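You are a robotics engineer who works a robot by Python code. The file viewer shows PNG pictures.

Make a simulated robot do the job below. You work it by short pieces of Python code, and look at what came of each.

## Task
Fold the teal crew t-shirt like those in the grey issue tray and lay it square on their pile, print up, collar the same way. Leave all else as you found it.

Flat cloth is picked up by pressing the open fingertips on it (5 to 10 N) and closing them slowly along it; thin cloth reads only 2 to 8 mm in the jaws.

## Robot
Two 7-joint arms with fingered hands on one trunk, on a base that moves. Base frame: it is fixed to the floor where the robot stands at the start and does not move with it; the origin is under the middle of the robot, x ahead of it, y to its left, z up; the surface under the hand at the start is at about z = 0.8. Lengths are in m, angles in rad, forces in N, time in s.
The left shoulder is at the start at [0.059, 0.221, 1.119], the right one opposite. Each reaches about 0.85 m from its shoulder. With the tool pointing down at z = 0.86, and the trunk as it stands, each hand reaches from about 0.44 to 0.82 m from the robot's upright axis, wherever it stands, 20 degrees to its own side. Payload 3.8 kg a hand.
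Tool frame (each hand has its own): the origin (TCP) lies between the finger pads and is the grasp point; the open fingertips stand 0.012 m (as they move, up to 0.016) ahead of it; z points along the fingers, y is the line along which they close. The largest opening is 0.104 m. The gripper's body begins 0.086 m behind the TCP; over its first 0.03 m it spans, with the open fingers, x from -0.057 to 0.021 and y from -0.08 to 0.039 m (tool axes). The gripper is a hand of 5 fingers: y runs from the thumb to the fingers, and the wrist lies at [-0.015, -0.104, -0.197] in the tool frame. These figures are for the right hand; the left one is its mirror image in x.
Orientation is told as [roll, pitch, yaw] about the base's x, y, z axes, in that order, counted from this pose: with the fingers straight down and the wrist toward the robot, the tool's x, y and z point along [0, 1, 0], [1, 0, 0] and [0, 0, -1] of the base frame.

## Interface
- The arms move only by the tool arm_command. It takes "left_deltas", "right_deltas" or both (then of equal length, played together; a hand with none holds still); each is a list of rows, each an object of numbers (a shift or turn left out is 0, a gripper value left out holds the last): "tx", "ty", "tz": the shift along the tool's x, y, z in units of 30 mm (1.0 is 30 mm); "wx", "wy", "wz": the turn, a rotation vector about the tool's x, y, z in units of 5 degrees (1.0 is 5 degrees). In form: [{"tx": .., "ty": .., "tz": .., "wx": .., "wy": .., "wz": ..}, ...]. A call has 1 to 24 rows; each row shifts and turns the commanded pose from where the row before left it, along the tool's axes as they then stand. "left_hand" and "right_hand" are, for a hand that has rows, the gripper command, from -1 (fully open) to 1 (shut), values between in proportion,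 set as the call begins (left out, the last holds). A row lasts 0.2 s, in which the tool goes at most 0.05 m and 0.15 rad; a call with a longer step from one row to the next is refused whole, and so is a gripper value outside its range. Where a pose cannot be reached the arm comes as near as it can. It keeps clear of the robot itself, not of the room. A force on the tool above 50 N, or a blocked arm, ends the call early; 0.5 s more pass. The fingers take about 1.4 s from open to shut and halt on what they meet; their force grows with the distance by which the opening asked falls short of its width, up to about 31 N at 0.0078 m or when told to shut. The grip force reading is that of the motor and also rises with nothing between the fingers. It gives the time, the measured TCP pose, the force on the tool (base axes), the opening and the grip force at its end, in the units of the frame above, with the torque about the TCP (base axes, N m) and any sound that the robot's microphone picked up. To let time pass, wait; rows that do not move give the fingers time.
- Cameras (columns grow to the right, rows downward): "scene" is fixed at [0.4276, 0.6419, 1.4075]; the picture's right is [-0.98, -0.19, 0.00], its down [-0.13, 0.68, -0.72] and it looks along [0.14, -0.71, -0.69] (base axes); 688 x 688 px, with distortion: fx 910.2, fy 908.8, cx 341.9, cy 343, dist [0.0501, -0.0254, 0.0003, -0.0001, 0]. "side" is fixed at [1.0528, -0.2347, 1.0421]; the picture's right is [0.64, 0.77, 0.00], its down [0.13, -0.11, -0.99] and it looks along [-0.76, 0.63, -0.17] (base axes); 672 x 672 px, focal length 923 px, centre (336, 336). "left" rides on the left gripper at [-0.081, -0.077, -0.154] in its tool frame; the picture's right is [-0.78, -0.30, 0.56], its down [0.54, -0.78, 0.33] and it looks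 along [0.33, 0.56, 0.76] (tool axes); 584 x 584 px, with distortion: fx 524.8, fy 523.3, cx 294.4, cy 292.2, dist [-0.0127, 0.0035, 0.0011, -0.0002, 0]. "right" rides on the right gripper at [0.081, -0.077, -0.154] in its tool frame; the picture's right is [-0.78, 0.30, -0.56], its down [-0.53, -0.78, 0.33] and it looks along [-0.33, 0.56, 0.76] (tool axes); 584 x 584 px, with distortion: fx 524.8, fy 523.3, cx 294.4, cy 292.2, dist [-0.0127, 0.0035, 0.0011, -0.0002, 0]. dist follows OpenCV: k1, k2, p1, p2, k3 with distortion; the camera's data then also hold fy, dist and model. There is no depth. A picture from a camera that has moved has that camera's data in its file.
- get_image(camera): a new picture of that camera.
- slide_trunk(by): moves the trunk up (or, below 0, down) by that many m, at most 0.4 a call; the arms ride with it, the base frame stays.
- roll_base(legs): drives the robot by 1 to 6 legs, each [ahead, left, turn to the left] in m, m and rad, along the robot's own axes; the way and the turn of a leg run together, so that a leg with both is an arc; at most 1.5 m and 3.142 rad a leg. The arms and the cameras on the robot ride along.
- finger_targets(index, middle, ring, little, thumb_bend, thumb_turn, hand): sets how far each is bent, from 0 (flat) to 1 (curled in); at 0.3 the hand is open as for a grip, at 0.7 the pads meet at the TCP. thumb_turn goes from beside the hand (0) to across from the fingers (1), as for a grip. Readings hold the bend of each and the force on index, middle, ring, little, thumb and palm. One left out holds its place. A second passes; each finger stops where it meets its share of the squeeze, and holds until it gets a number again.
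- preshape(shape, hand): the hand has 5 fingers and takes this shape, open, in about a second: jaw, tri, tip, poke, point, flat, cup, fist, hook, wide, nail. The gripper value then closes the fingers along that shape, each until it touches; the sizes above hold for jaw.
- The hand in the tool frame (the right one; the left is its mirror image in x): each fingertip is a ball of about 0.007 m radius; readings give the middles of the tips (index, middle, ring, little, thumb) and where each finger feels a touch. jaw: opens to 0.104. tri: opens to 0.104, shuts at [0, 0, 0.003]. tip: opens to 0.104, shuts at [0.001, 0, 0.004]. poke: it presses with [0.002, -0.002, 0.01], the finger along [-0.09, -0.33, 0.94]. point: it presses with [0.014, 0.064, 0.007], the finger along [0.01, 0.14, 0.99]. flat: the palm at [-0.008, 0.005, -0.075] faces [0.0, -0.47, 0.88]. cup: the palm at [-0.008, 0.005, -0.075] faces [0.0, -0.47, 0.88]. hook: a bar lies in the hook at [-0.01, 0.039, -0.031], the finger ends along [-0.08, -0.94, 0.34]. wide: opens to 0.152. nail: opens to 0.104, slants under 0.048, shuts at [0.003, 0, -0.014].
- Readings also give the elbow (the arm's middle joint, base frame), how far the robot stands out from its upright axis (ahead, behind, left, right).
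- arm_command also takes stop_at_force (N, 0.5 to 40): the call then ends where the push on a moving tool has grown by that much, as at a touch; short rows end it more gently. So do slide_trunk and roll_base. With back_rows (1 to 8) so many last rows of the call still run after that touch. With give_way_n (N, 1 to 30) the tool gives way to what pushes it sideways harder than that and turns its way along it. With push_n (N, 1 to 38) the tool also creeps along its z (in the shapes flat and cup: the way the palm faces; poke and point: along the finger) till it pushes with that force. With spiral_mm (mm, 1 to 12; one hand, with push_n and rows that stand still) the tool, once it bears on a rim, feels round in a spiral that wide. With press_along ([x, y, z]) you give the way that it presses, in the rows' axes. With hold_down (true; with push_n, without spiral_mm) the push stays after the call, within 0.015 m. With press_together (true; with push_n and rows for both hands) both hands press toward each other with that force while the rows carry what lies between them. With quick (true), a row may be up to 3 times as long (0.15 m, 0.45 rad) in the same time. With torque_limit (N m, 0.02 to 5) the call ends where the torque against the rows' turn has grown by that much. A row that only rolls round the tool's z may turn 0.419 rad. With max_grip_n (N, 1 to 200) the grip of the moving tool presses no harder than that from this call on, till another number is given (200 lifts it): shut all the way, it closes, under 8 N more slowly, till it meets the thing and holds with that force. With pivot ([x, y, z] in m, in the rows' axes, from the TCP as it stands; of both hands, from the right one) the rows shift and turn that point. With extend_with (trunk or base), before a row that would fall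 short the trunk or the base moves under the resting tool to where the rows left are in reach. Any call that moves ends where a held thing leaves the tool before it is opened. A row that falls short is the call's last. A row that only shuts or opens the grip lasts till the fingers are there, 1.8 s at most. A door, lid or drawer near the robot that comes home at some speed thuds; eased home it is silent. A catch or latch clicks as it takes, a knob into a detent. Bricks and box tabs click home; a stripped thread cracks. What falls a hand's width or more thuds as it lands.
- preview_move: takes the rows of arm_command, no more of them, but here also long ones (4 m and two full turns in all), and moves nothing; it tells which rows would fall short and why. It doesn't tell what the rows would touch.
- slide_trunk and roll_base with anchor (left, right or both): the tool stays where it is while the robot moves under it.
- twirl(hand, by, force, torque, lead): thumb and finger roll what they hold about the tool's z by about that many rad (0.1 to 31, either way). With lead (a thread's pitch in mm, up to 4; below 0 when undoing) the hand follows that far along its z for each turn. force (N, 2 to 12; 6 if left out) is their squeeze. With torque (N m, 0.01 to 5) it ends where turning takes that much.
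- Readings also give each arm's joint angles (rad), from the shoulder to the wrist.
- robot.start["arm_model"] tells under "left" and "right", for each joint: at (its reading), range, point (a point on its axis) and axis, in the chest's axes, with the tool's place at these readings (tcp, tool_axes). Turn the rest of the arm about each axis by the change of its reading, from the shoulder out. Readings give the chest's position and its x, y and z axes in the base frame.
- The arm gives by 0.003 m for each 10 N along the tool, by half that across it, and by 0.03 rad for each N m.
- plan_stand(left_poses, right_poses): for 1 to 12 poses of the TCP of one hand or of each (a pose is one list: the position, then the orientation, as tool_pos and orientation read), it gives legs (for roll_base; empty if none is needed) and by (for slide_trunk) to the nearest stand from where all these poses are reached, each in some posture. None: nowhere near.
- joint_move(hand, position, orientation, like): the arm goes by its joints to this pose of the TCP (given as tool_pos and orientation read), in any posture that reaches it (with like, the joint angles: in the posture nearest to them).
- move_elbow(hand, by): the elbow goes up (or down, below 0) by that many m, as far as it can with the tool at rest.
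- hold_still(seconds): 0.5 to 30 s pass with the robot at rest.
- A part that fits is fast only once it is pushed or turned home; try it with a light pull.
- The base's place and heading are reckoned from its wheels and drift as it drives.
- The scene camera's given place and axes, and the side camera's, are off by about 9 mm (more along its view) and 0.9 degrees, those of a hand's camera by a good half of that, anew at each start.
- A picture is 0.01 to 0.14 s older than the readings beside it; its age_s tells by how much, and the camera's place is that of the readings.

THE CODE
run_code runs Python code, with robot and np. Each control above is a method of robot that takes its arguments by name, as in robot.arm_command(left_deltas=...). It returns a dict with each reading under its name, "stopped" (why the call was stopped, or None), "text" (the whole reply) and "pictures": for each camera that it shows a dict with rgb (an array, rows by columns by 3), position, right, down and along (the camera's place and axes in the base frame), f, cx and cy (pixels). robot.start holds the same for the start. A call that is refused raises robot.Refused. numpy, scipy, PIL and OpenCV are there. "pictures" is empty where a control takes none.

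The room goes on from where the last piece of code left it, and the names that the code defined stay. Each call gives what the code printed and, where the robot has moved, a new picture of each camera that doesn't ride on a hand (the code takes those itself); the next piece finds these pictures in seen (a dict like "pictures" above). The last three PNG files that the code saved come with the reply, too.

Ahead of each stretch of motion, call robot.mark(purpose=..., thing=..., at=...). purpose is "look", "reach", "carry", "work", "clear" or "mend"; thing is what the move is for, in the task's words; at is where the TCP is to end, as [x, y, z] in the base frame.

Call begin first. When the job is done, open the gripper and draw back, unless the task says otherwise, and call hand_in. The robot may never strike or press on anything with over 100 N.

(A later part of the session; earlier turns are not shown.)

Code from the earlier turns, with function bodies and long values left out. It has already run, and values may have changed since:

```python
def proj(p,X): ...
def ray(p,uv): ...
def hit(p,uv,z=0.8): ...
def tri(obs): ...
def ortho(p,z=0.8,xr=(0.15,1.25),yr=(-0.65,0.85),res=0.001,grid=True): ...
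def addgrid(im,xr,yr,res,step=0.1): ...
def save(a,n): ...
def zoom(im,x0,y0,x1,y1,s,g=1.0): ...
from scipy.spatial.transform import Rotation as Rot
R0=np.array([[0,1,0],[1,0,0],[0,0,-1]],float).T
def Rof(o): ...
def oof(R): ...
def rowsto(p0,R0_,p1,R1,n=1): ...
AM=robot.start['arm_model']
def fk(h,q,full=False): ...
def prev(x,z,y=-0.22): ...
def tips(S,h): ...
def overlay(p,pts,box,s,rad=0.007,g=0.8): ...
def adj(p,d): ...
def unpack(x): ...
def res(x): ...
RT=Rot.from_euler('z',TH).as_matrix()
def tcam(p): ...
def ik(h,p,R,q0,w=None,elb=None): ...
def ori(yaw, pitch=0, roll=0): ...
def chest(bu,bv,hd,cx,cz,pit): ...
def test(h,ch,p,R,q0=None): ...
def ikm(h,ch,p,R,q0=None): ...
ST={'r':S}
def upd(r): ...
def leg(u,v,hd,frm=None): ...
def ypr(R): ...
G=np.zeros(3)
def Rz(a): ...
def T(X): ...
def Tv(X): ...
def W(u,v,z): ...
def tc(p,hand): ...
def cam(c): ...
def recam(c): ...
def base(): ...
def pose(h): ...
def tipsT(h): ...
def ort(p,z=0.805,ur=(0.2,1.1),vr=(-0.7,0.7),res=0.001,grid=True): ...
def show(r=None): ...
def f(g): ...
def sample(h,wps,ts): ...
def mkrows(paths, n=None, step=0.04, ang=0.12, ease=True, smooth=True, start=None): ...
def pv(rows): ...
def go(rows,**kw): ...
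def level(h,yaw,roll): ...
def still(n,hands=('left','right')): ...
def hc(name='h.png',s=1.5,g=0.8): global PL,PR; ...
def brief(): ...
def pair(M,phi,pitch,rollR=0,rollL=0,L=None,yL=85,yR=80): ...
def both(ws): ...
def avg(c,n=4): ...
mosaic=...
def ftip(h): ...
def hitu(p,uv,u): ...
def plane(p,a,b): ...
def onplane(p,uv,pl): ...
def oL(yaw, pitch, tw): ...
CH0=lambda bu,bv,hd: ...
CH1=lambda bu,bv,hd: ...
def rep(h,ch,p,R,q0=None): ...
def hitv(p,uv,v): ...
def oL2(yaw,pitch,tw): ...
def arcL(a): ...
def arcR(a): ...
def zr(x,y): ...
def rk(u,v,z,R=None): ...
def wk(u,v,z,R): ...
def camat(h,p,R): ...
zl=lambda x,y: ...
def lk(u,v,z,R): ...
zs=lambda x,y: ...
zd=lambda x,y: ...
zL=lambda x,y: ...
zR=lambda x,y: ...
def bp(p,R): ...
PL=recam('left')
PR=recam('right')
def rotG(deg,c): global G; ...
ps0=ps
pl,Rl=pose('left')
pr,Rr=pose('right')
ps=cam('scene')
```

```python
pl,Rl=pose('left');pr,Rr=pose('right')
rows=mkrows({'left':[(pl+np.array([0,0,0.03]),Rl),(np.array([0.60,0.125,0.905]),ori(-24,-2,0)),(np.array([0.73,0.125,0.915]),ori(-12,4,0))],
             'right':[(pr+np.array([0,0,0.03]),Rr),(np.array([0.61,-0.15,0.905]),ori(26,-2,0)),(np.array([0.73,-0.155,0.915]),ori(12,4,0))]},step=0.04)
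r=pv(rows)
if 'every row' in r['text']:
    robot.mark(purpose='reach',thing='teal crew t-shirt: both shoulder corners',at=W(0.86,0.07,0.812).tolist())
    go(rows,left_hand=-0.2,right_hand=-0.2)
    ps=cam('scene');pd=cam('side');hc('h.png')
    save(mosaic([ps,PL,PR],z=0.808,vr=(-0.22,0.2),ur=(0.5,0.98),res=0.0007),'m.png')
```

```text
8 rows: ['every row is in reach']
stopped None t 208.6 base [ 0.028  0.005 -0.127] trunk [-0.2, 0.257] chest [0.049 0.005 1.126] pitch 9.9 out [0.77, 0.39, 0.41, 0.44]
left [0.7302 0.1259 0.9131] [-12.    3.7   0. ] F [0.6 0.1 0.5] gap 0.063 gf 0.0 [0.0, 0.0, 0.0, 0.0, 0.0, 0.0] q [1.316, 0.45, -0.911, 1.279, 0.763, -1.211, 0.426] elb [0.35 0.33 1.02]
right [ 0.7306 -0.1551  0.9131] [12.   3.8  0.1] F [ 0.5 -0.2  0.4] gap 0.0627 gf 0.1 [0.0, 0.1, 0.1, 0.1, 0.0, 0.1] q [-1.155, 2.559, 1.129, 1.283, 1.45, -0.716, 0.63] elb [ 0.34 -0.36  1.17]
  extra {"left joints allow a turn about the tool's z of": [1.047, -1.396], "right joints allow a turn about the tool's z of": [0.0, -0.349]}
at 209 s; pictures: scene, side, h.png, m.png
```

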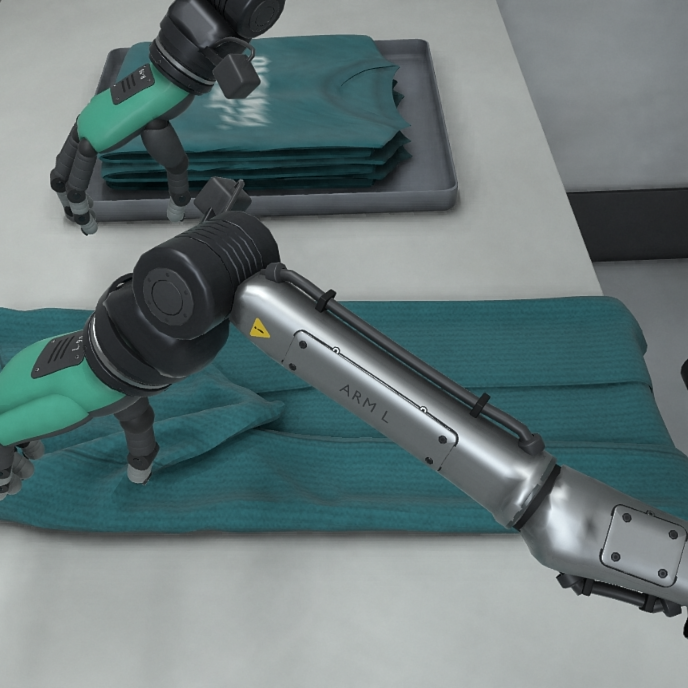

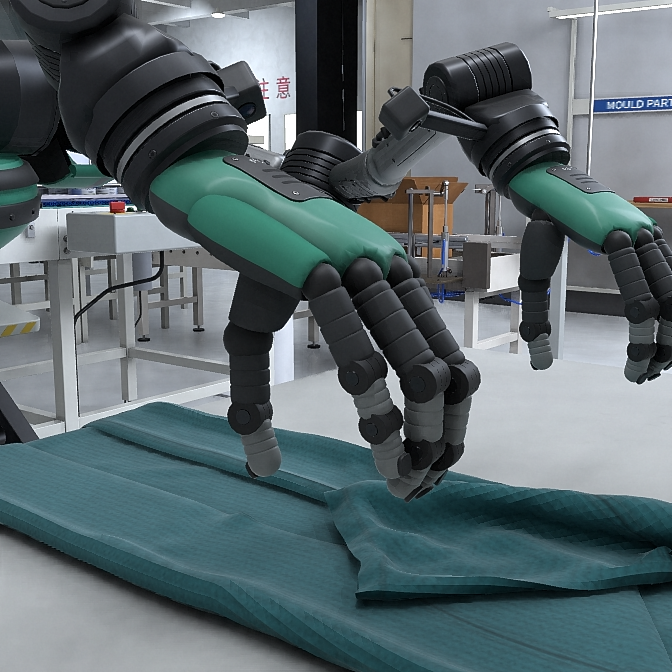

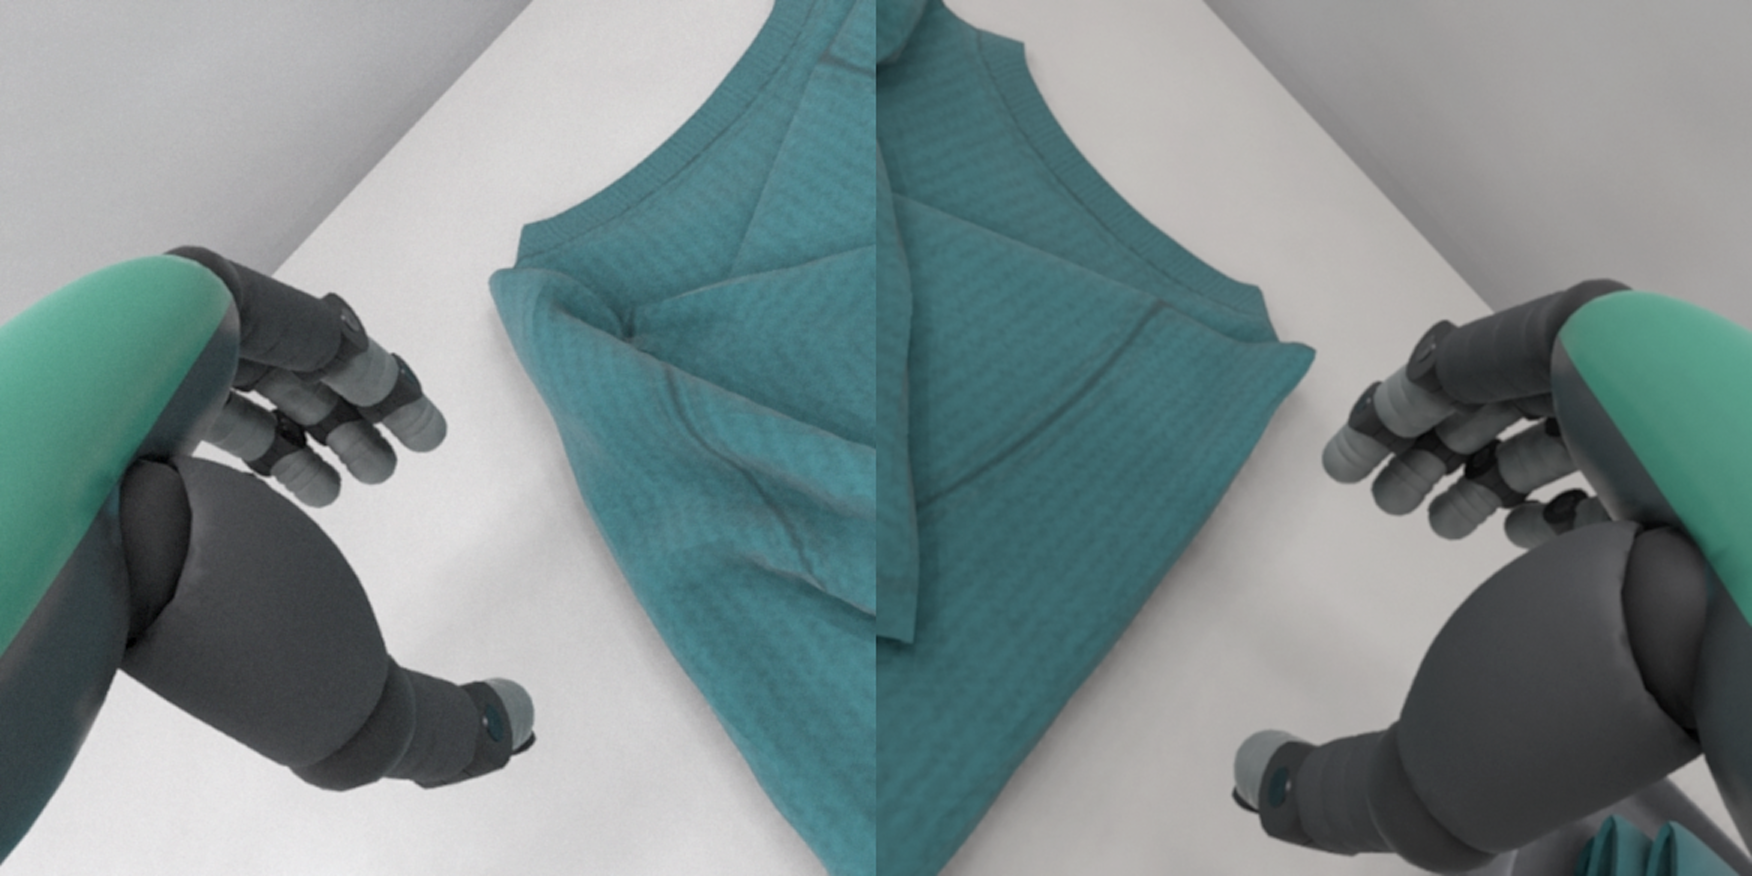

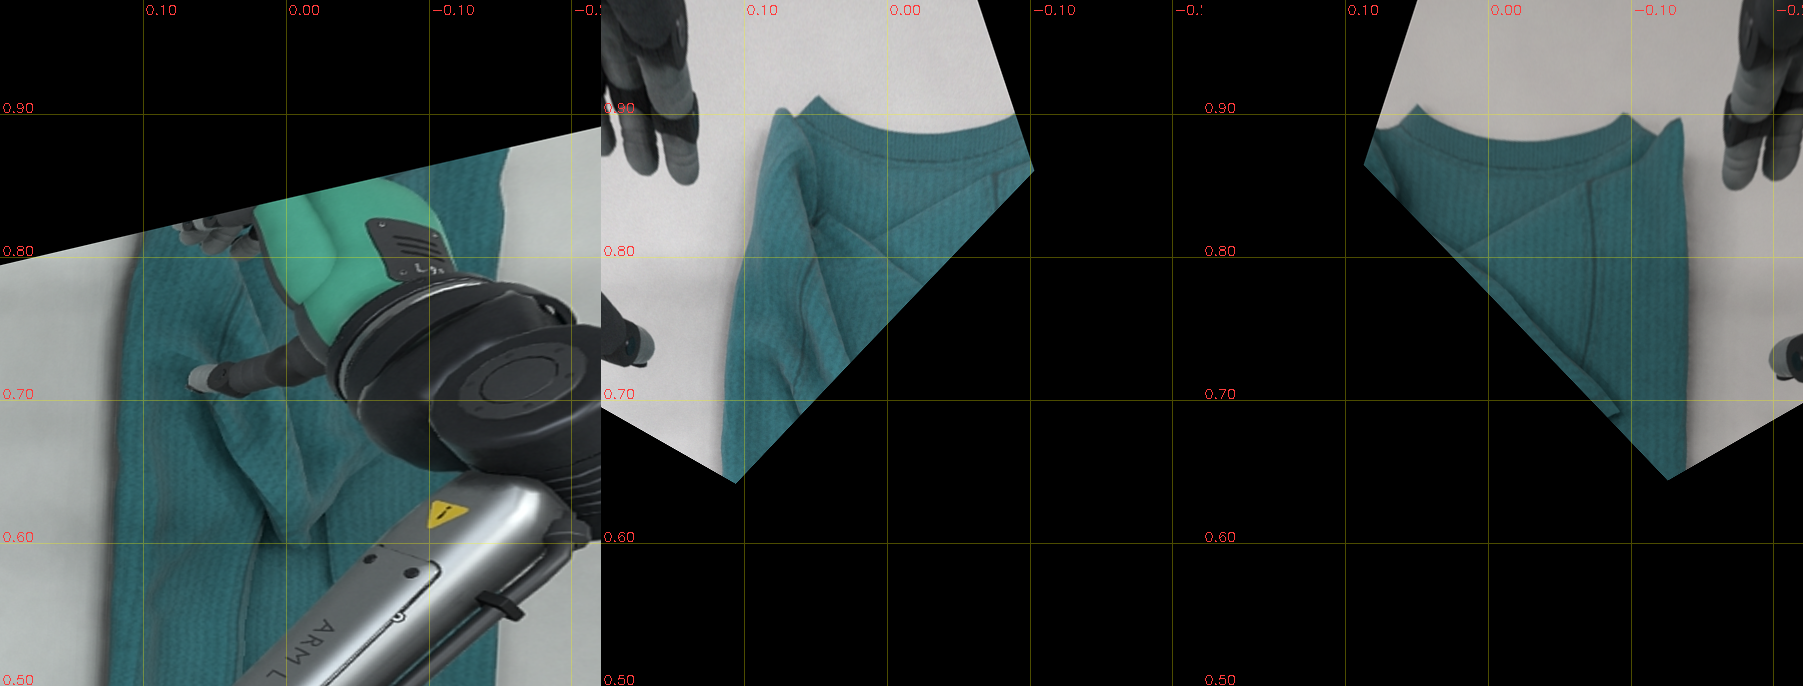

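```python
print(AM['right']['range']);print(AM['left']['range'])
for nm,P,uv in [('A tip',PL,(497/1.5,272/1.5)),('A collar',PL,(524/1.5,226/1.5)),('B tip',PR,((1314-876)/1.5,350/1.5)),('B collar',PR,((1258-876)/1.5,287/1.5)),('B seam',PR,((1162-876)/1.5,303/1.5)),('A collar R',PR,((1023-876)/1.5,43/1.5))]:
    print(nm,[np.round(hit(P,uv,z),3) for z in (0.803,0.815,0.83)])
print(tri([(PL,(524/1.5,226/1.5)),(PR,((1023-876)/1.5,43/1.5))]),tri([(PL,(820/1.5,58/1.5)),(PR,((1162-876)/1.5,303/1.5))]))
def bpose(p,R):
    Rb=RT@Rz(-G[0])@R
    return W(*p).tolist()+Rot.from_matrix(Rb@R0.T).as_euler('xyz').tolist()
print(np.round(bpose(*pose('left')),3),ST['r']['left_tool_pos'],ST['r']['left_orientation'])
print(robot.plan_stand(left_poses=[bpose((0.86,0.07,0.811),ori(-10,0,4))],right_poses=[bpose((0.85,-0.12,0.811),ori(10,0,-4))])['text'])
for u in (0.80,0.83,0.86):
    pv(mkrows({'left':[(np.array([u,0.07,0.811]),ori(-12,0,4))],'right':[(np.array([u,-0.12,0.811]),ori(12,0,-4))]}))
```

```text
[[-1.15192, 2.96706], [-0.40143, 2.56563], [-2.56563, 2.56563], [0.03491, 2.51327], [-2.86234, 2.86234], [-2.00713, 2.00713], [-3.00197, 3.00197]]
[[-1.15192, 2.96706], [-0.40143, 2.56563], [-2.56563, 2.56563], [0.03491, 2.51327], [-2.86234, 2.86234], [-2.00713, 2.00713], [-3.00197, 3.00197]]
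A tip [array([0.908, 0.072, 0.803]), array([0.895, 0.072, 0.815]), array([0.878, 0.071, 0.83 ])]
A collar [array([0.918, 0.048, 0.803]), array([0.904, 0.049, 0.815]), array([0.887, 0.05 , 0.83 ])]
B tip [array([ 0.902, -0.135,  0.803]), array([ 0.89 , -0.133,  0.815]), array([ 0.874, -0.13 ,  0.83 ])]
B collar [array([ 0.906, -0.095,  0.803]), array([ 0.893, -0.095,  0.815]), array([ 0.877, -0.095,  0.83 ])]
B seam [array([ 0.857, -0.071,  0.803]), array([ 0.847, -0.072,  0.815]), array([ 0.833, -0.073,  0.83 ])]
A collar R [array([0.912, 0.052, 0.803]), array([0.899, 0.045, 0.815]), array([0.882, 0.037, 0.83 ])]
(array([0.90681001, 0.04859887, 0.81037771]), [array([1.8, 1.8]), array([ 1.7, -2.1])]) (array([ 0.85169635, -0.07119884,  0.81245124]), [array([2.7, 2.6]), array([ 2.3, -2.6])])
[ 0.691  0.277  0.913 -0.    -0.064  0.012] [0.6911, 0.2768, 0.9131] [0.0, -0.064, 0.012]
legs: [[0.15, 0.0, 0.0]]
by: -0.1
5 rows: ['left hand would fall short: row 5 (row 5: the arm is stretched; short by 0.013 m and 0.017 rad; the last pose is in reach with the trunk moved by -0.15 m; with extend_with the robot looks for a place from which the rows are in reach)', 'right hand would fall short: row 1, 2, 3, 4, 5 (row 1: joint 1, 2 at its end (1 is at the shoulder); short by 0.014 m and 0.017 rad; the last pose is in reach with the trunk moved by -0.1 m; with extend_with the robot looks for a place from which the rows are in reach)']
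5 rows: ['left hand would fall short: row 4, 5 (row 4: the arm is stretched; short by 0.026 m and 0.017 rad; the last pose is in reach with the trunk moved by -0.1 m; with extend_with the robot looks for a place from which the rows are in reach)', 'right hand would fall short: row 1, 2, 3, 4, 5 (row 1: joint 1, 2 at its end (1 is at the shoulder); short by 0.017 m and 0.017 rad; the last pose is in reach with the trunk moved by -0.1 m; with extend_with the robot looks for a place from which the rows are in reach)']
6 rows: ['left hand would fall short: row 4, 5, 6 (row 4: the arm is stretched; short by 0.022 m and 0.017 rad; the last pose is in reach with the trunk moved by -0.15 m; with extend_with the robot looks for a place from which the rows are in reach)', 'right hand would fall short: row 1, 2, 3, 4, 5, 6 (row 1: joint 1, 2 at its end (1 is at the shoulder); short by 0.015 m and 0.017 rad; the last pose is in reach with the trunk moved by -0.15 m; with extend_with the robot looks for a place from which the rows are in reach)']
at 209 s; pictures: scene, side
```

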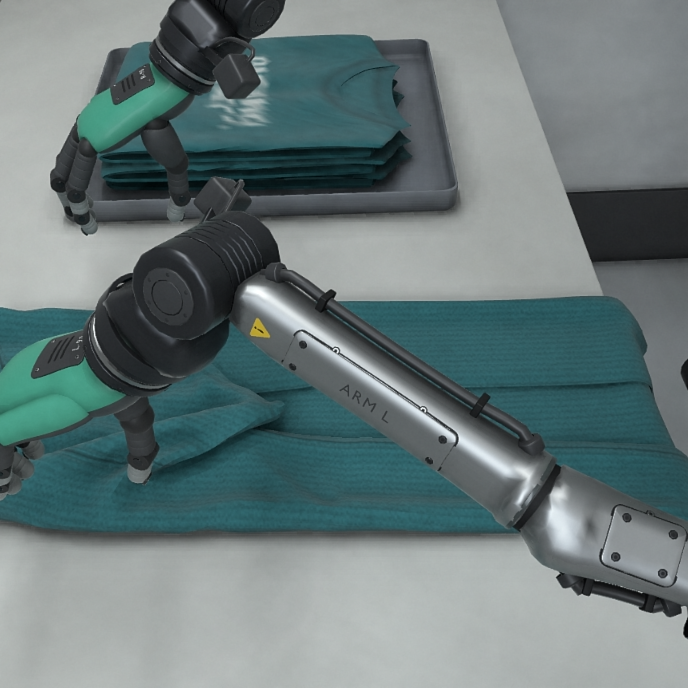

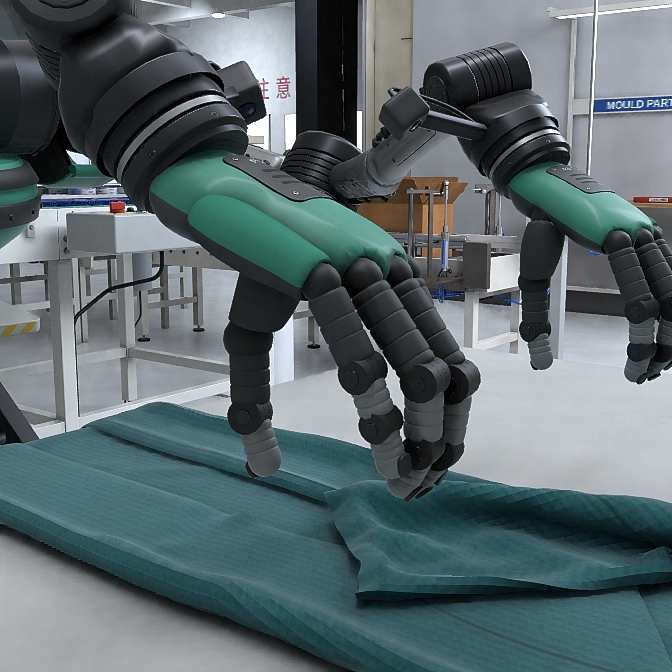

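```python
r=ST['r'];print([k for k in r.keys() if 'chest' in k])
ch=chest(*base(),0.021,1.126,9.9)
qr=np.array(r['right_joint angles']);ql=np.array(r['left_joint angles'])
for tgt in [(0.66,-0.17,0.96),(0.62,-0.18,0.97),(0.58,-0.2,0.98),(0.70,-0.16,0.96)]:
    print(tgt,end=' ');pv(mkrows({'right':[(np.array(tgt),ori(18,4,0))]}))
def lin(q0,q1):
    for s in np.linspace(0,1,7):
        q=q0+(q1-q0)*s;P_,Rt,pts,_=fk('right',q,True)
        print(np.round(s,2),np.round(ch[1]@P_+ch[0],3),'elb',np.round(ch[1]@pts[3]+ch[0],2))
qa=ikm('right',ch,(0.62,-0.18,0.97),ori(18,4,0),qr)[0];qb=ikm('right',ch,(0.66,-0.16,1.0),ori(12,4,0),ql)[0]
print(np.round(qa,2),np.round(qb,2));lin(qa,qb)
```

```text
['chest position', 'chest axes']
(0.66, -0.17, 0.96) 4 rows: ['every row is in reach']
(0.62, -0.18, 0.97) 5 rows: ['every row is in reach']
(0.58, -0.2, 0.98) 6 rows: ['every row is in reach']
(0.7, -0.16, 0.96) 3 rows: ['every row is in reach']
[-0.75  2.25  0.88  1.83  1.48 -0.72  0.68] [ 1.33  0.67 -0.81  1.65  0.89 -1.44  0.49]
0.0 [ 0.62 -0.18  0.97] elb [ 0.26 -0.43  1.23]
0.17 [ 0.62  -0.366  1.018] elb [ 0.18 -0.48  1.22]
0.33 [ 0.582 -0.478  1.009] elb [ 0.13 -0.5   1.17]
0.5 [ 0.567 -0.495  0.959] elb [ 0.12 -0.51  1.09]
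0.67 [ 0.595 -0.424  0.923] elb [ 0.16 -0.49  1.03]
0.83 [ 0.639 -0.299  0.937] elb [ 0.24 -0.44  1.01]
1.0 [ 0.66 -0.16  1.  ] elb [ 0.32 -0.38  1.04]
at 209 s; pictures: scene, side
```

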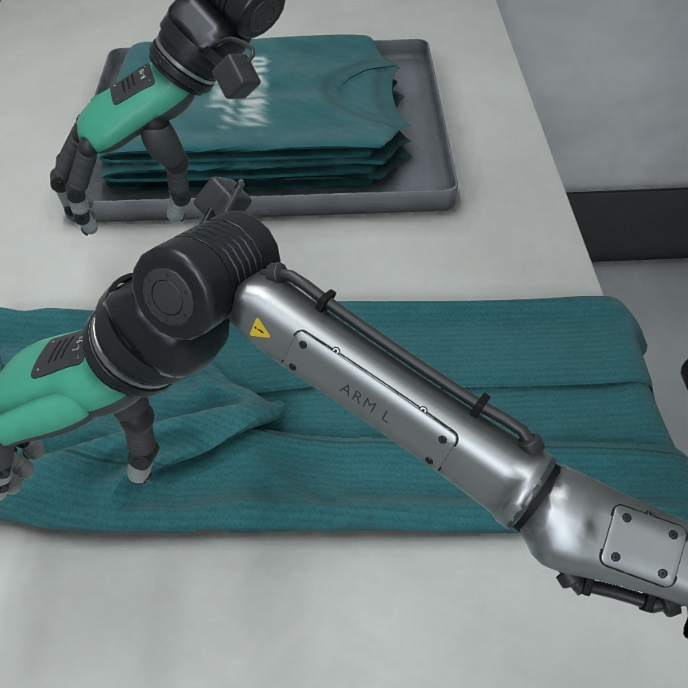

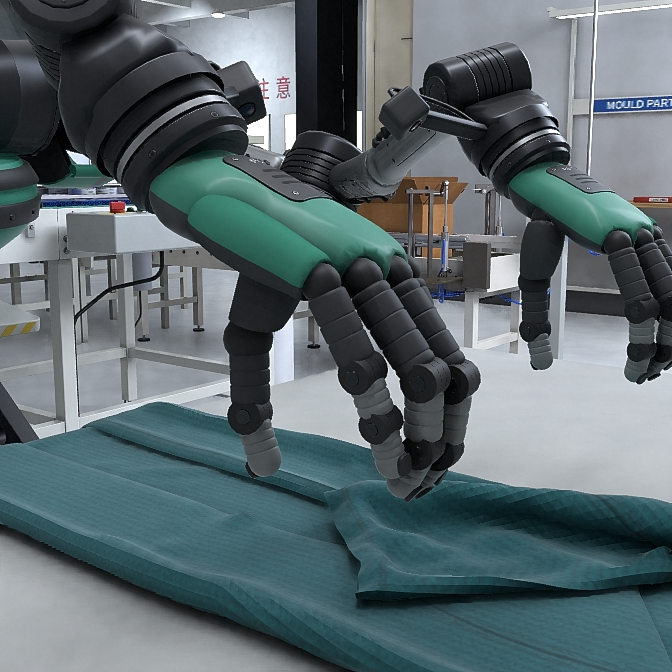

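```python
robot.mark(purpose='reach',thing='teal crew t-shirt: shoulder corners (right arm changes posture)',at=W(0.73,-0.155,1.05).tolist())
rows=mkrows({'right':[(np.array([0.60,-0.215,0.99]),ori(18,4,0))]})
r=pv(rows)
go(rows)
qb=ikm('right',ch,(0.70,-0.16,1.05),ori(12,4,0),ql)[0];print(np.round(qb,2))
b=bpose((0.70,-0.16,1.05),ori(12,4,0))
try:
    r=upd(robot.joint_move(hand='right',position=b[:3],orientation=b[3:],like=[float(x) for x in qb]));show()
except robot.Refused as e: print('refused',e)
```

```text
6 rows: ['every row is in reach']
stopped None t 210.8 base [ 0.028  0.005 -0.127] trunk [-0.2, 0.257] chest [0.048 0.005 1.127] pitch 9.8 out [0.77, 0.39, 0.41, 0.54]
left [0.7303 0.126  0.9129] [-12.    3.7   0. ] F [0.7 0.2 0.5] gap 0.063 gf 0.1 [0.0, 0.0, 0.0, 0.0, 0.0, 0.1] q [1.312, 0.449, -0.913, 1.276, 0.763, -1.208, 0.424] elb [0.34 0.33 1.02]
right [ 0.5994 -0.2148  0.9909] [18.  4. -0.] F [ 0.2 -0.   0.2] gap 0.0627 gf 0.0 [0.1, 0.1, 0.0, 0.1, 0.0, 0.1] q [-0.789, 2.073, 1.019, 1.888, 1.478, -0.843, 0.56] elb [ 0.23 -0.46  1.2 ]
  extra {"right joints allow a turn about the tool's z of": [1.745, -1.92]}
[ 1.46  0.51 -0.75  1.39  0.86 -1.5   0.35]
stopped None t 215.3 base [ 0.028  0.005 -0.127] trunk [-0.2, 0.257] chest [0.049 0.005 1.126] pitch 9.9 out [0.77, 0.39, 0.41, 0.44]
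left [0.7303 0.126  0.9129] [-12.    3.7   0. ] F [ 0.5 -0.   0.4] gap 0.063 gf 0.0 [0.0, 0.0, 0.0, 0.1, 0.1, 0.0] q [1.316, 0.45, -0.911, 1.279, 0.764, -1.211, 0.426] elb [0.35 0.33 1.02]
right [ 0.6999 -0.1603  1.0506] [12.  4. -0.] F [ 0.1 -0.1  0.2] gap 0.0627 gf 0.1 [0.1, 0.1, 0.0, 0.1, 0.0, 0.0] q [1.532, 0.565, -0.869, 1.386, 0.953, -1.442, 0.393] elb [ 0.34 -0.36  1.08]
at 215 s; pictures: scene, side
```

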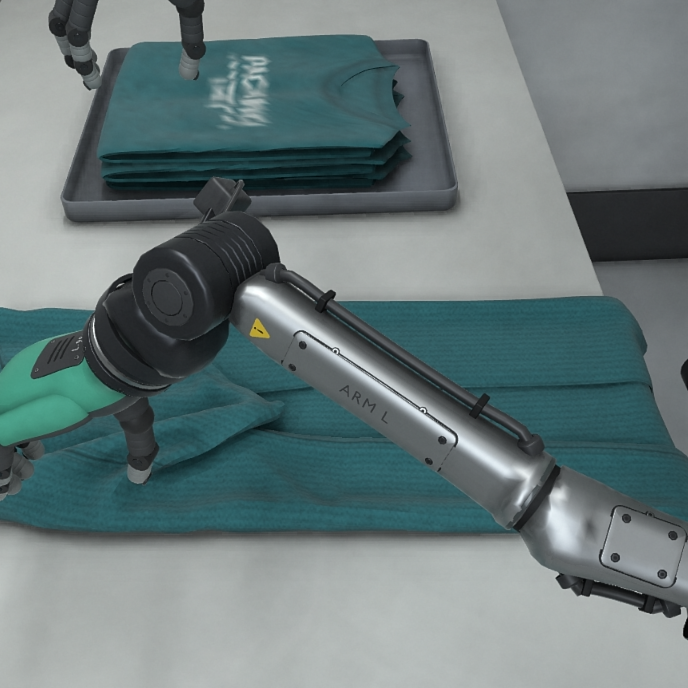

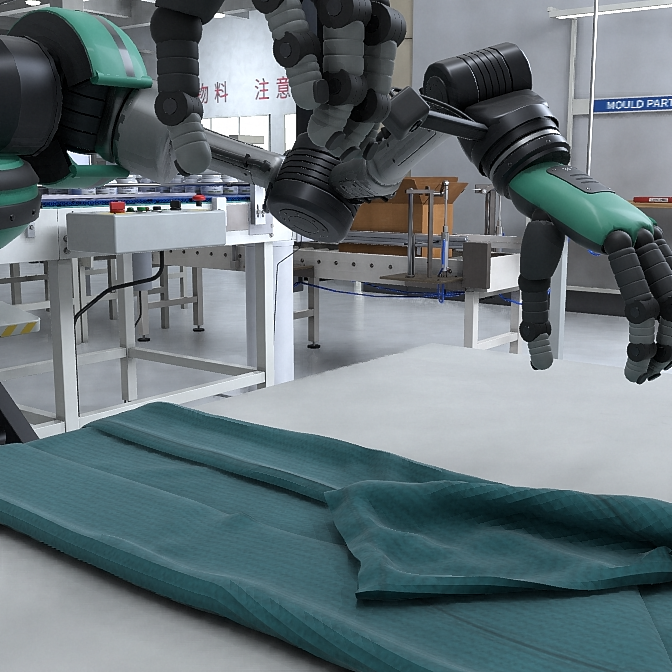

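```python
r=upd(robot.slide_trunk(by=-0.11,anchor='left'));show()
ps=cam('scene');pd=cam('side');hc('h.png')
for u in (0.84,0.86):
    pv(mkrows({'left':[(np.array([u-0.03,0.07,0.87]),ori(-12,0,4)),(np.array([u,0.07,0.811]),ori(-12,0,4))],'right':[(np.array([u-0.03,-0.12,0.87]),ori(12,0,-4)),(np.array([u,-0.12,0.811]),ori(12,0,-4))]}))
```

```text
stopped None t 217.7 base [ 0.028  0.005 -0.127] trunk [-0.09, 0.367] chest [0.098 0.005 1.002] pitch 20.0 out [0.77, 0.39, 0.42, 0.42]
left [0.73   0.1254 0.9149] [-12.    3.8  -0.2] F [0.3 0.1 0.3] gap 0.063 gf 0.1 [0.0, 0.0, 0.0, 0.0, 0.0, 0.0] q [1.632, 0.482, -0.791, 1.475, 0.831, -1.534, 0.464] elb [0.4  0.34 0.93]
right [ 0.6997 -0.1605  0.942 ] [12.   4.2 -0.2] F [0.  0.1 0. ] gap 0.0627 gf 0.0 [0.0, 0.0, 0.0, 0.0, 0.0, 0.1] q [1.51, 0.464, -0.517, 1.6, 0.745, -1.71, 0.346] elb [ 0.39 -0.34  0.9 ]
7 rows: ['every row is in reach']
7 rows: ['left hand would fall short: row 6, 7 (row 6: the arm is stretched; short by 0.016 m and 0.0 rad; the last pose is in reach with the trunk moved by -0.05 m; with extend_with the robot looks for a place from which the rows are in reach)', 'right hand would fall short: row 6, 7 (row 6: the arm is stretched; short by 0.006 m and 0.0 rad; the last pose is in reach with the trunk moved by -0.05 m; with extend_with the robot looks for a place from which the rows are in reach)']
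at 218 s; pictures: scene, side, h.png
```

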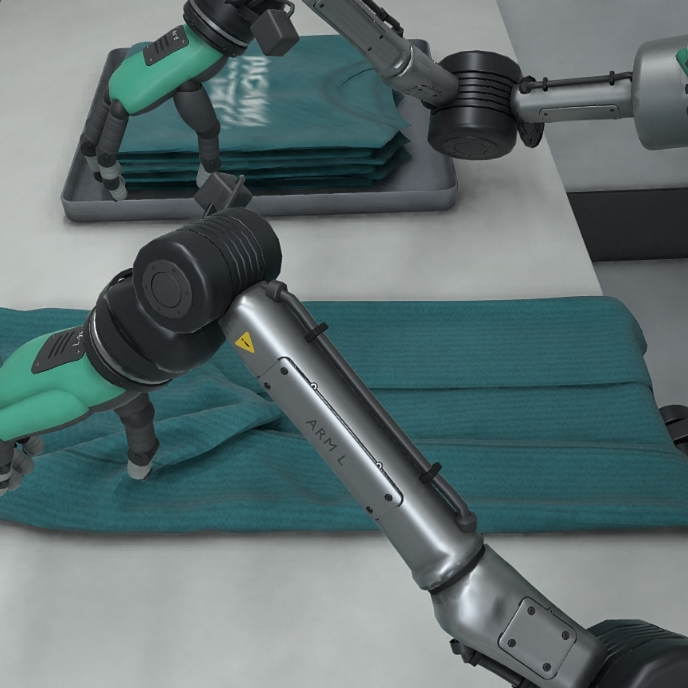

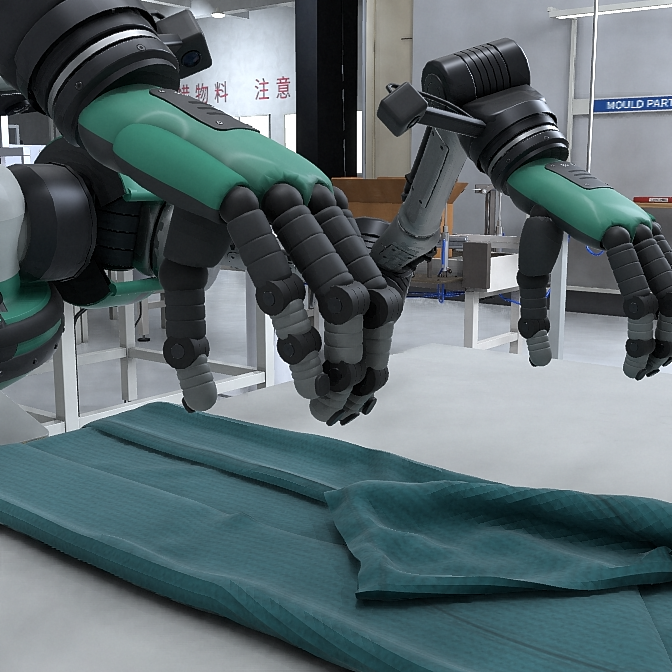

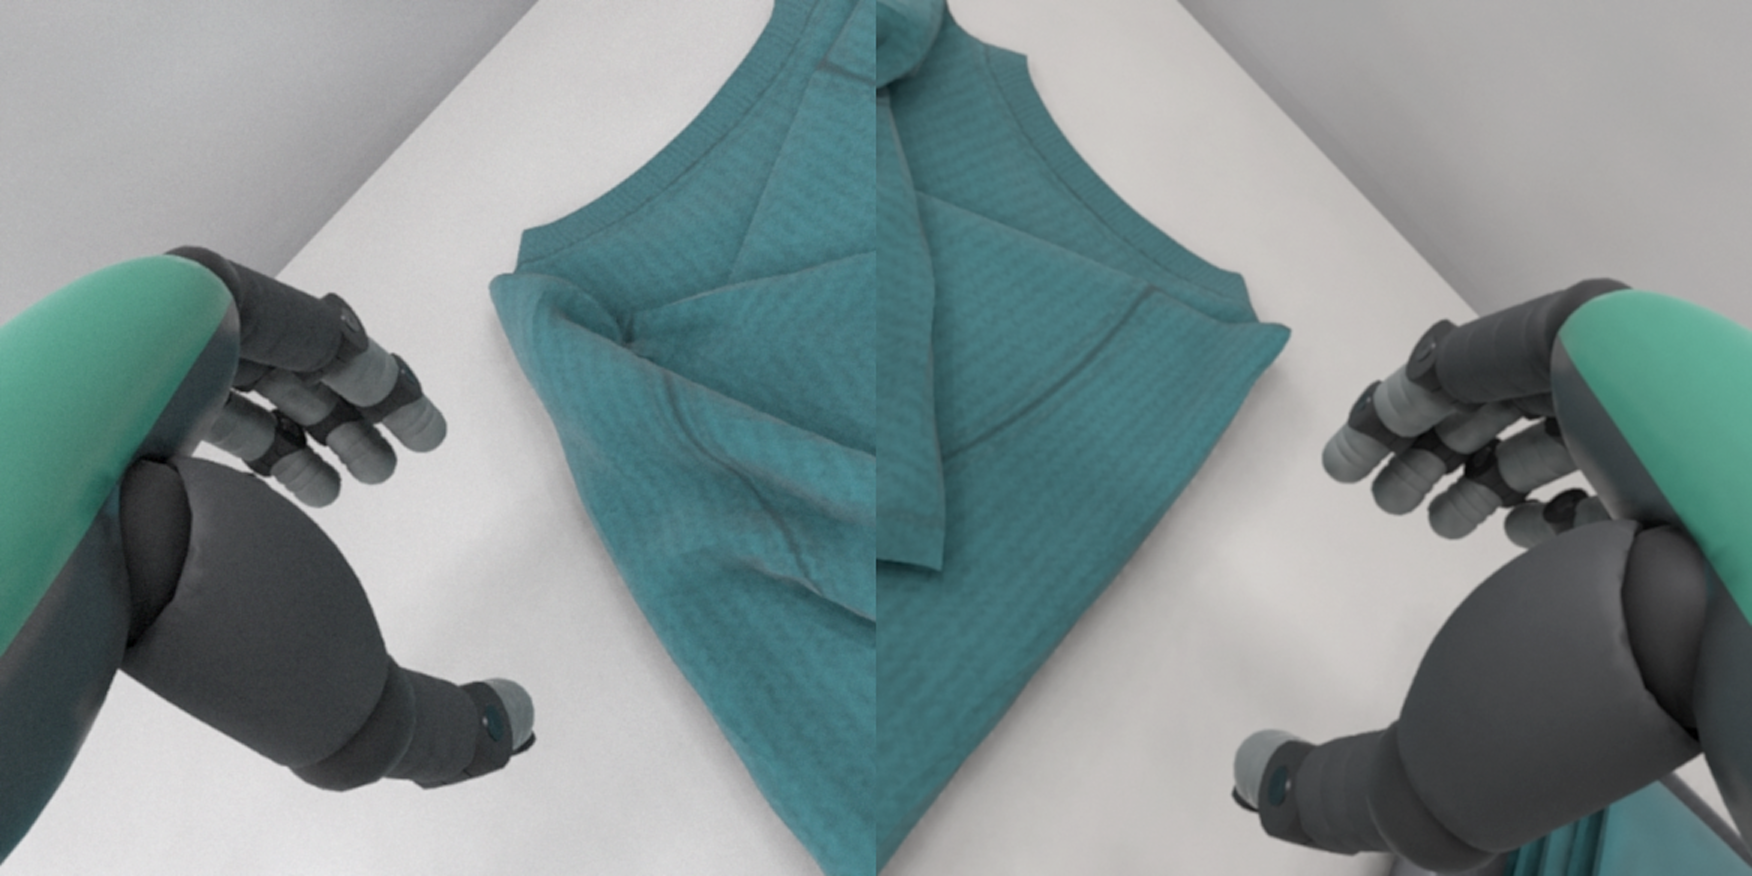

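```python
r=upd(robot.move_elbow(hand='right',by=0.09));show()
rows=mkrows({'left':[(np.array([0.825,0.065,0.915]),ori(-20,2,4))],'right':[(np.array([0.815,-0.115,0.915]),ori(20,2,-4))]})
r=pv(rows)
if 'every row' in r['text']:
    go(rows)
    ps=cam('scene');pd=cam('side');PL0,PR0=PL,PR;hc('h.png')
```

```text
stopped None t 219.1 base [ 0.028  0.005 -0.127] trunk [-0.09, 0.367] chest [0.098 0.004 1.003] pitch 19.9 out [0.77, 0.39, 0.42, 0.48]
left [0.7304 0.1256 0.9129] [-12.    3.7  -0.2] F [0.7 0.3 0.4] gap 0.063 gf 0.1 [0.0, 0.1, 0.0, 0.0, 0.0, 0.0] q [1.628, 0.482, -0.792, 1.473, 0.831, -1.531, 0.464] elb [0.4  0.34 0.93]
right [ 0.7001 -0.1602  0.9402] [12.   4.1 -0. ] F [-0.  -0.1  0.1] gap 0.0627 gf 0.1 [0.0, 0.0, 0.0, 0.0, 0.0, 0.1] q [1.89, 0.759, -1.127, 1.6, 1.162, -1.393, 0.567] elb [ 0.36 -0.4   0.99]
5 rows: ['every row is in reach']
stopped None t 220.7 base [ 0.028  0.005 -0.012] trunk [-0.09, 0.367] chest [0.098 0.005 1.003] pitch 20.0 out [0.87, 0.39, 0.34, 0.35]
left [0.8252 0.0664 0.9152] [-19.7   2.    4. ] F [-0.  -0.1  0.2] gap 0.063 gf 0.1 [0.0, 0.0, 0.0, 0.0, 0.0, 0.1] q [1.908, 0.054, -0.778, 0.55, 0.906, -1.26, 0.035] elb [0.43 0.22 1.01]
right [ 0.815  -0.1153  0.9157] [20.2  1.8 -3.9] F [ 0.3 -0.1 -0.1] gap 0.0627 gf 0.1 [0.0, 0.1, 0.1, 0.0, 0.1, 0.0] q [1.944, 0.284, -1.096, 0.738, 1.248, -1.227, 0.065] elb [ 0.42 -0.27  1.01]
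  extra {"left joints allow a turn about the tool's z of": [0.175, -0.698], "right joints allow a turn about the tool's z of": [1.047, -0.349]}
at 221 s; pictures: scene, side, h.png
```

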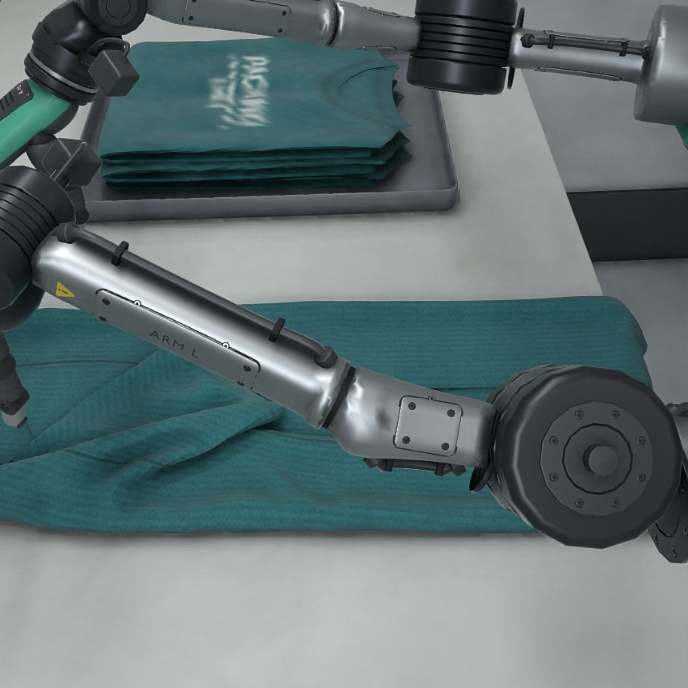

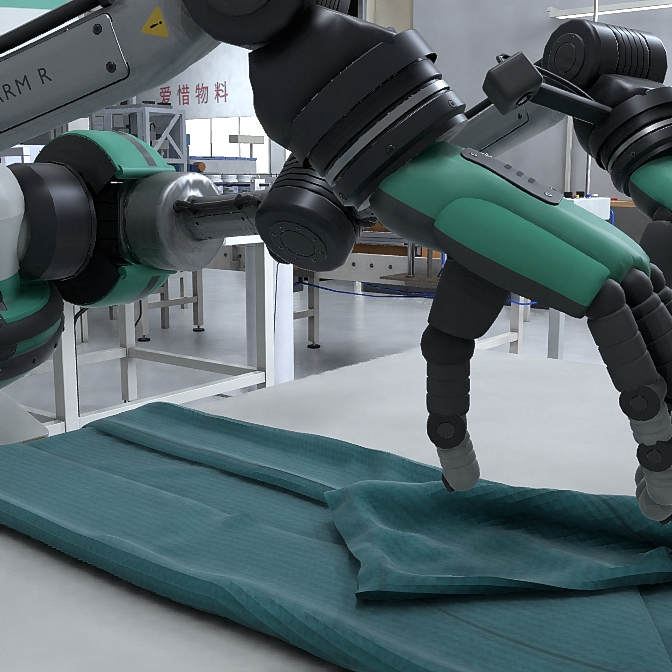

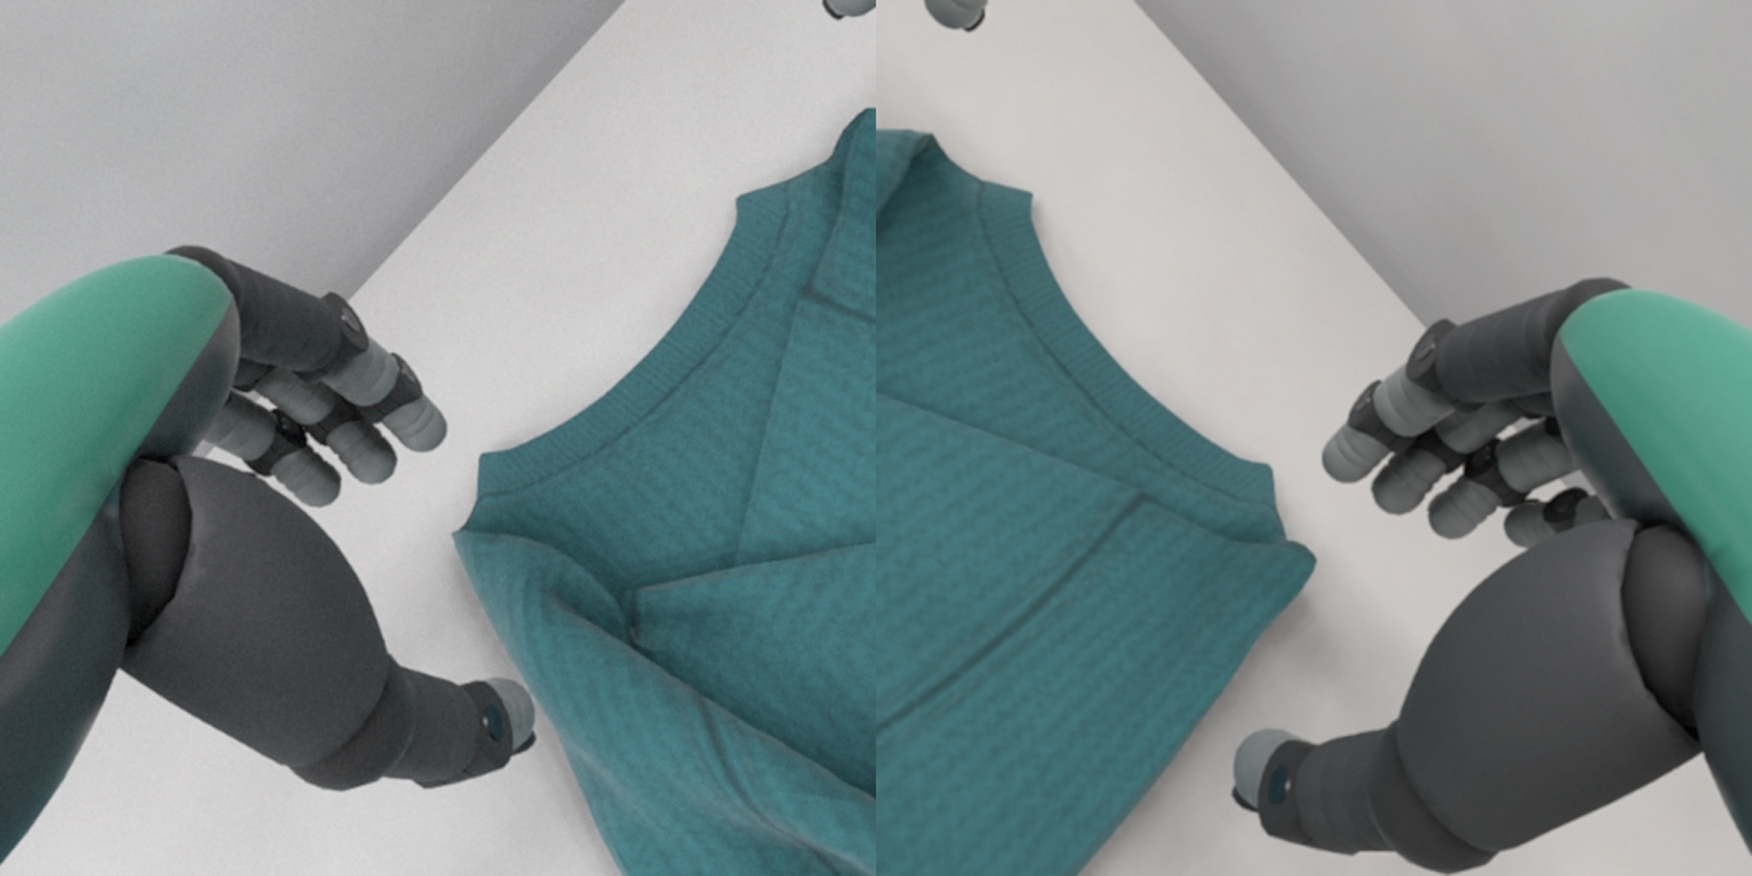

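```python
l=lambda x,y:(x/1.5,y/1.5)
rr_=lambda x,y:((x-876)/1.5,y/1.5)
for nm,a,b in [('A tip',(455,534),(932,135)),('A collar',(481,455),(1032,194)),('A neck',(479,497),(980,181)),('B collar',(738,199),(1269,466)),('B neck',(789,181),(1278,508)),('B tip',(866,109),(1313,556)),('B seam',(806,291),(1143,494))]:
    X,e=tri([(PL,l(*a)),(PR,rr_(*b))]);print(nm,np.round(X,3),e)
print('A seam',tri([(PL,l(632,592)),(PL0,l(626,312))]))
print('A ridge',tri([(PL,l(700,700)),(PL0,l(665,372))]))
save(mosaic([PL,PR],z=0.812,vr=(-0.2,0.16),ur=(0.7,0.96),res=0.0004),'m.png')
```

```text
A tip [0.867 0.07  0.849] [array([5.2, 4.8]), array([ 5.4, -4.5])]
A collar [0.894 0.046 0.832] [array([4.9, 4.4]), array([ 4.9, -4.4])]
A neck [0.88  0.057 0.835] [array([5.8, 5.1]), array([ 5.8, -5.1])]
B collar [ 0.897 -0.088  0.82 ] [array([3.2, 2.8]), array([ 3. , -2.7])]
B neck [ 0.886 -0.102  0.82 ] [array([2.8, 2.4]), array([ 2.6, -2.3])]
B tip [ 0.866 -0.12   0.847] [array([3.3, 2.7]), array([ 2.9, -2.7])]
B seam [ 0.844 -0.065  0.831] [array([5.6, 4.4]), array([ 5. , -4.5])]
A seam (array([0.82722339, 0.04545789, 0.8154964 ]), [array([-1.5,  0.7]), array([ 1.2, -0.5])])
A ridge (array([0.78494438, 0.05288202, 0.82914932]), [array([-0.9,  0.4]), array([ 0.7, -0.3])])
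at 221 s; pictures: m.png
```

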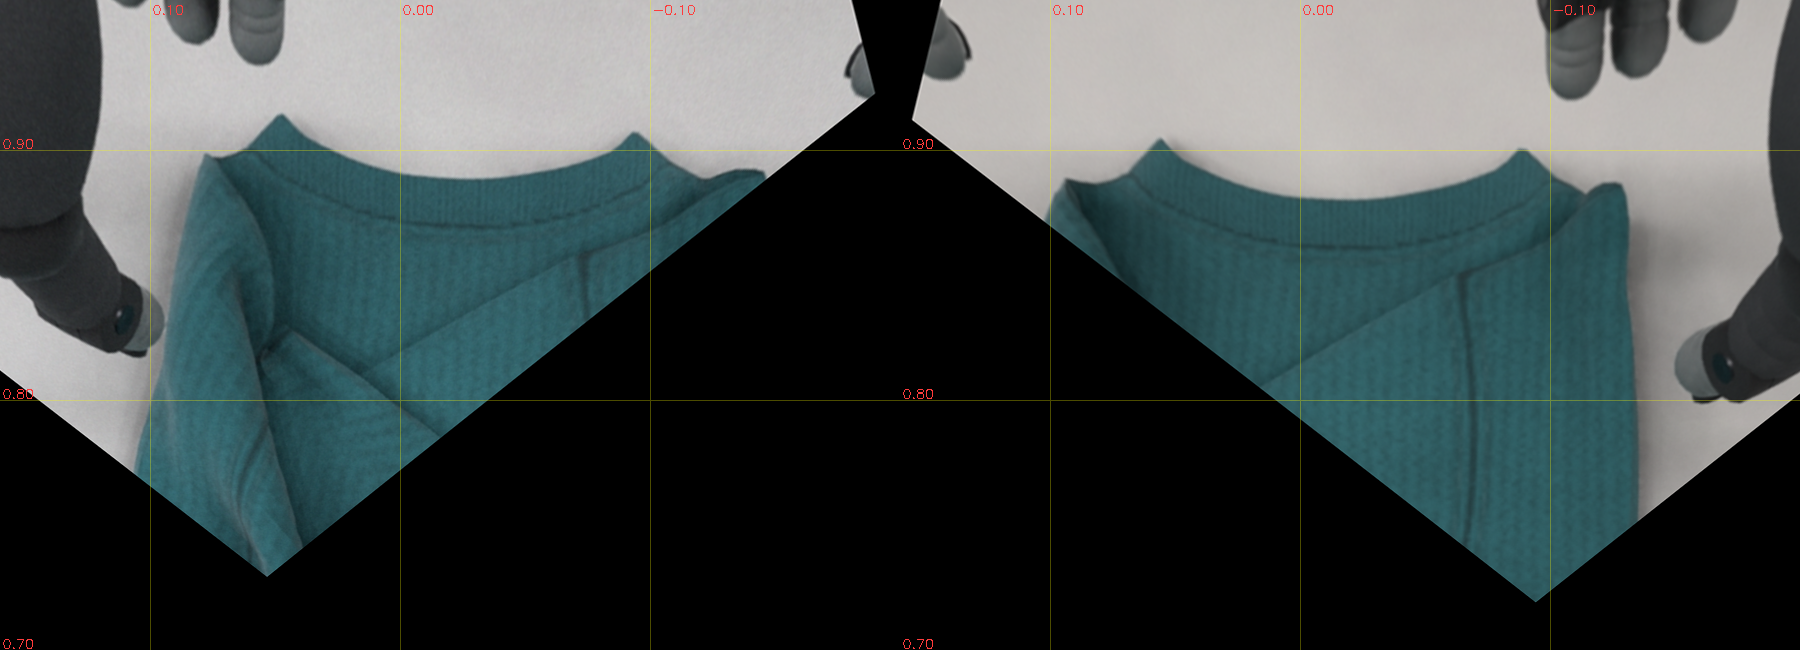

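```python
print(level('left',-17,4),level('right',17,-4))
RA=ori(-17,-2,3);RB=ori(17,-1.5,-3)
a=np.array([0.820,0.058,0.821]);b=np.array([0.814,-0.101,0.818])
rows=mkrows({'left':[(a+[0,0,0.03],RA),(a,RA)],'right':[(b+[0,0,0.03],RB),(b,RB)]},step=0.025)
r=pv(rows)
pv(mkrows({'left':[(a,RA),(a+[0,0.036,-0.01],ori(-12,-2,3))],'right':[(b,RB),(b+[0,-0.036,-0.008],ori(12,-1.5,-3))]},step=0.025))
if 'every row' in r['text']:
    go(rows)
    print(tipsT('left'),tipsT('right'))
    ps=cam('scene');pd=cam('side');hc('h.png')
```

```text
(np.float64(0.5), array([-0.0036, -0.0038, -0.002 ,  0.0095, -0.0038])) (np.float64(1.25), array([-0.0023, -0.0035, -0.002 ,  0.0095, -0.0035]))
5 rows: ['every row is in reach']
7 rows: ['every row is in reach']
stopped None t 222.3 base [ 0.028  0.005 -0.012] trunk [-0.09, 0.367] chest [0.098 0.005 1.002] pitch 20.0 out [0.87, 0.39, 0.34, 0.35]
left [0.8203 0.0577 0.8212] [-17.1  -1.7   3.3] F [0.5 0.1 0.6] gap 0.063 gf 0.1 [0.1, 0.0, 0.0, 0.1, 0.0, 0.1] q [1.749, 0.056, -0.82, 0.621, 0.831, -1.204, 0.129] elb [0.43 0.22 0.96]
right [ 0.8145 -0.1005  0.8172] [16.9 -1.4 -3. ] F [-0.  -0.2  0.3] gap 0.0627 gf 0.1 [0.1, 0.0, 0.0, 0.0, 0.0, 0.0] q [1.82, 0.279, -1.199, 0.785, 1.197, -1.121, 0.19] elb [ 0.42 -0.27  0.97]
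  extra {"left joints allow a turn about the tool's z of": [0.175, -0.698], "right joints allow a turn about the tool's z of": [0.873, -0.349]}
[[0.85413369 0.04090878 0.81616066]
 [0.85997968 0.05681609 0.81605343]
 [0.8649828  0.0738482  0.81813582]
 [0.8716563  0.08654129 0.82966663]
 [0.78339906 0.06894112 0.8188179 ]] [[ 0.84957155 -0.08353502  0.81299224]
 [ 0.8534924  -0.1003002   0.81220756]
 [ 0.86008092 -0.11566326  0.81388613]
 [ 0.86665911 -0.13085257  0.82558965]
 [ 0.77764812 -0.11189909  0.81551242]]
at 222 s; pictures: scene, side, h.png
```

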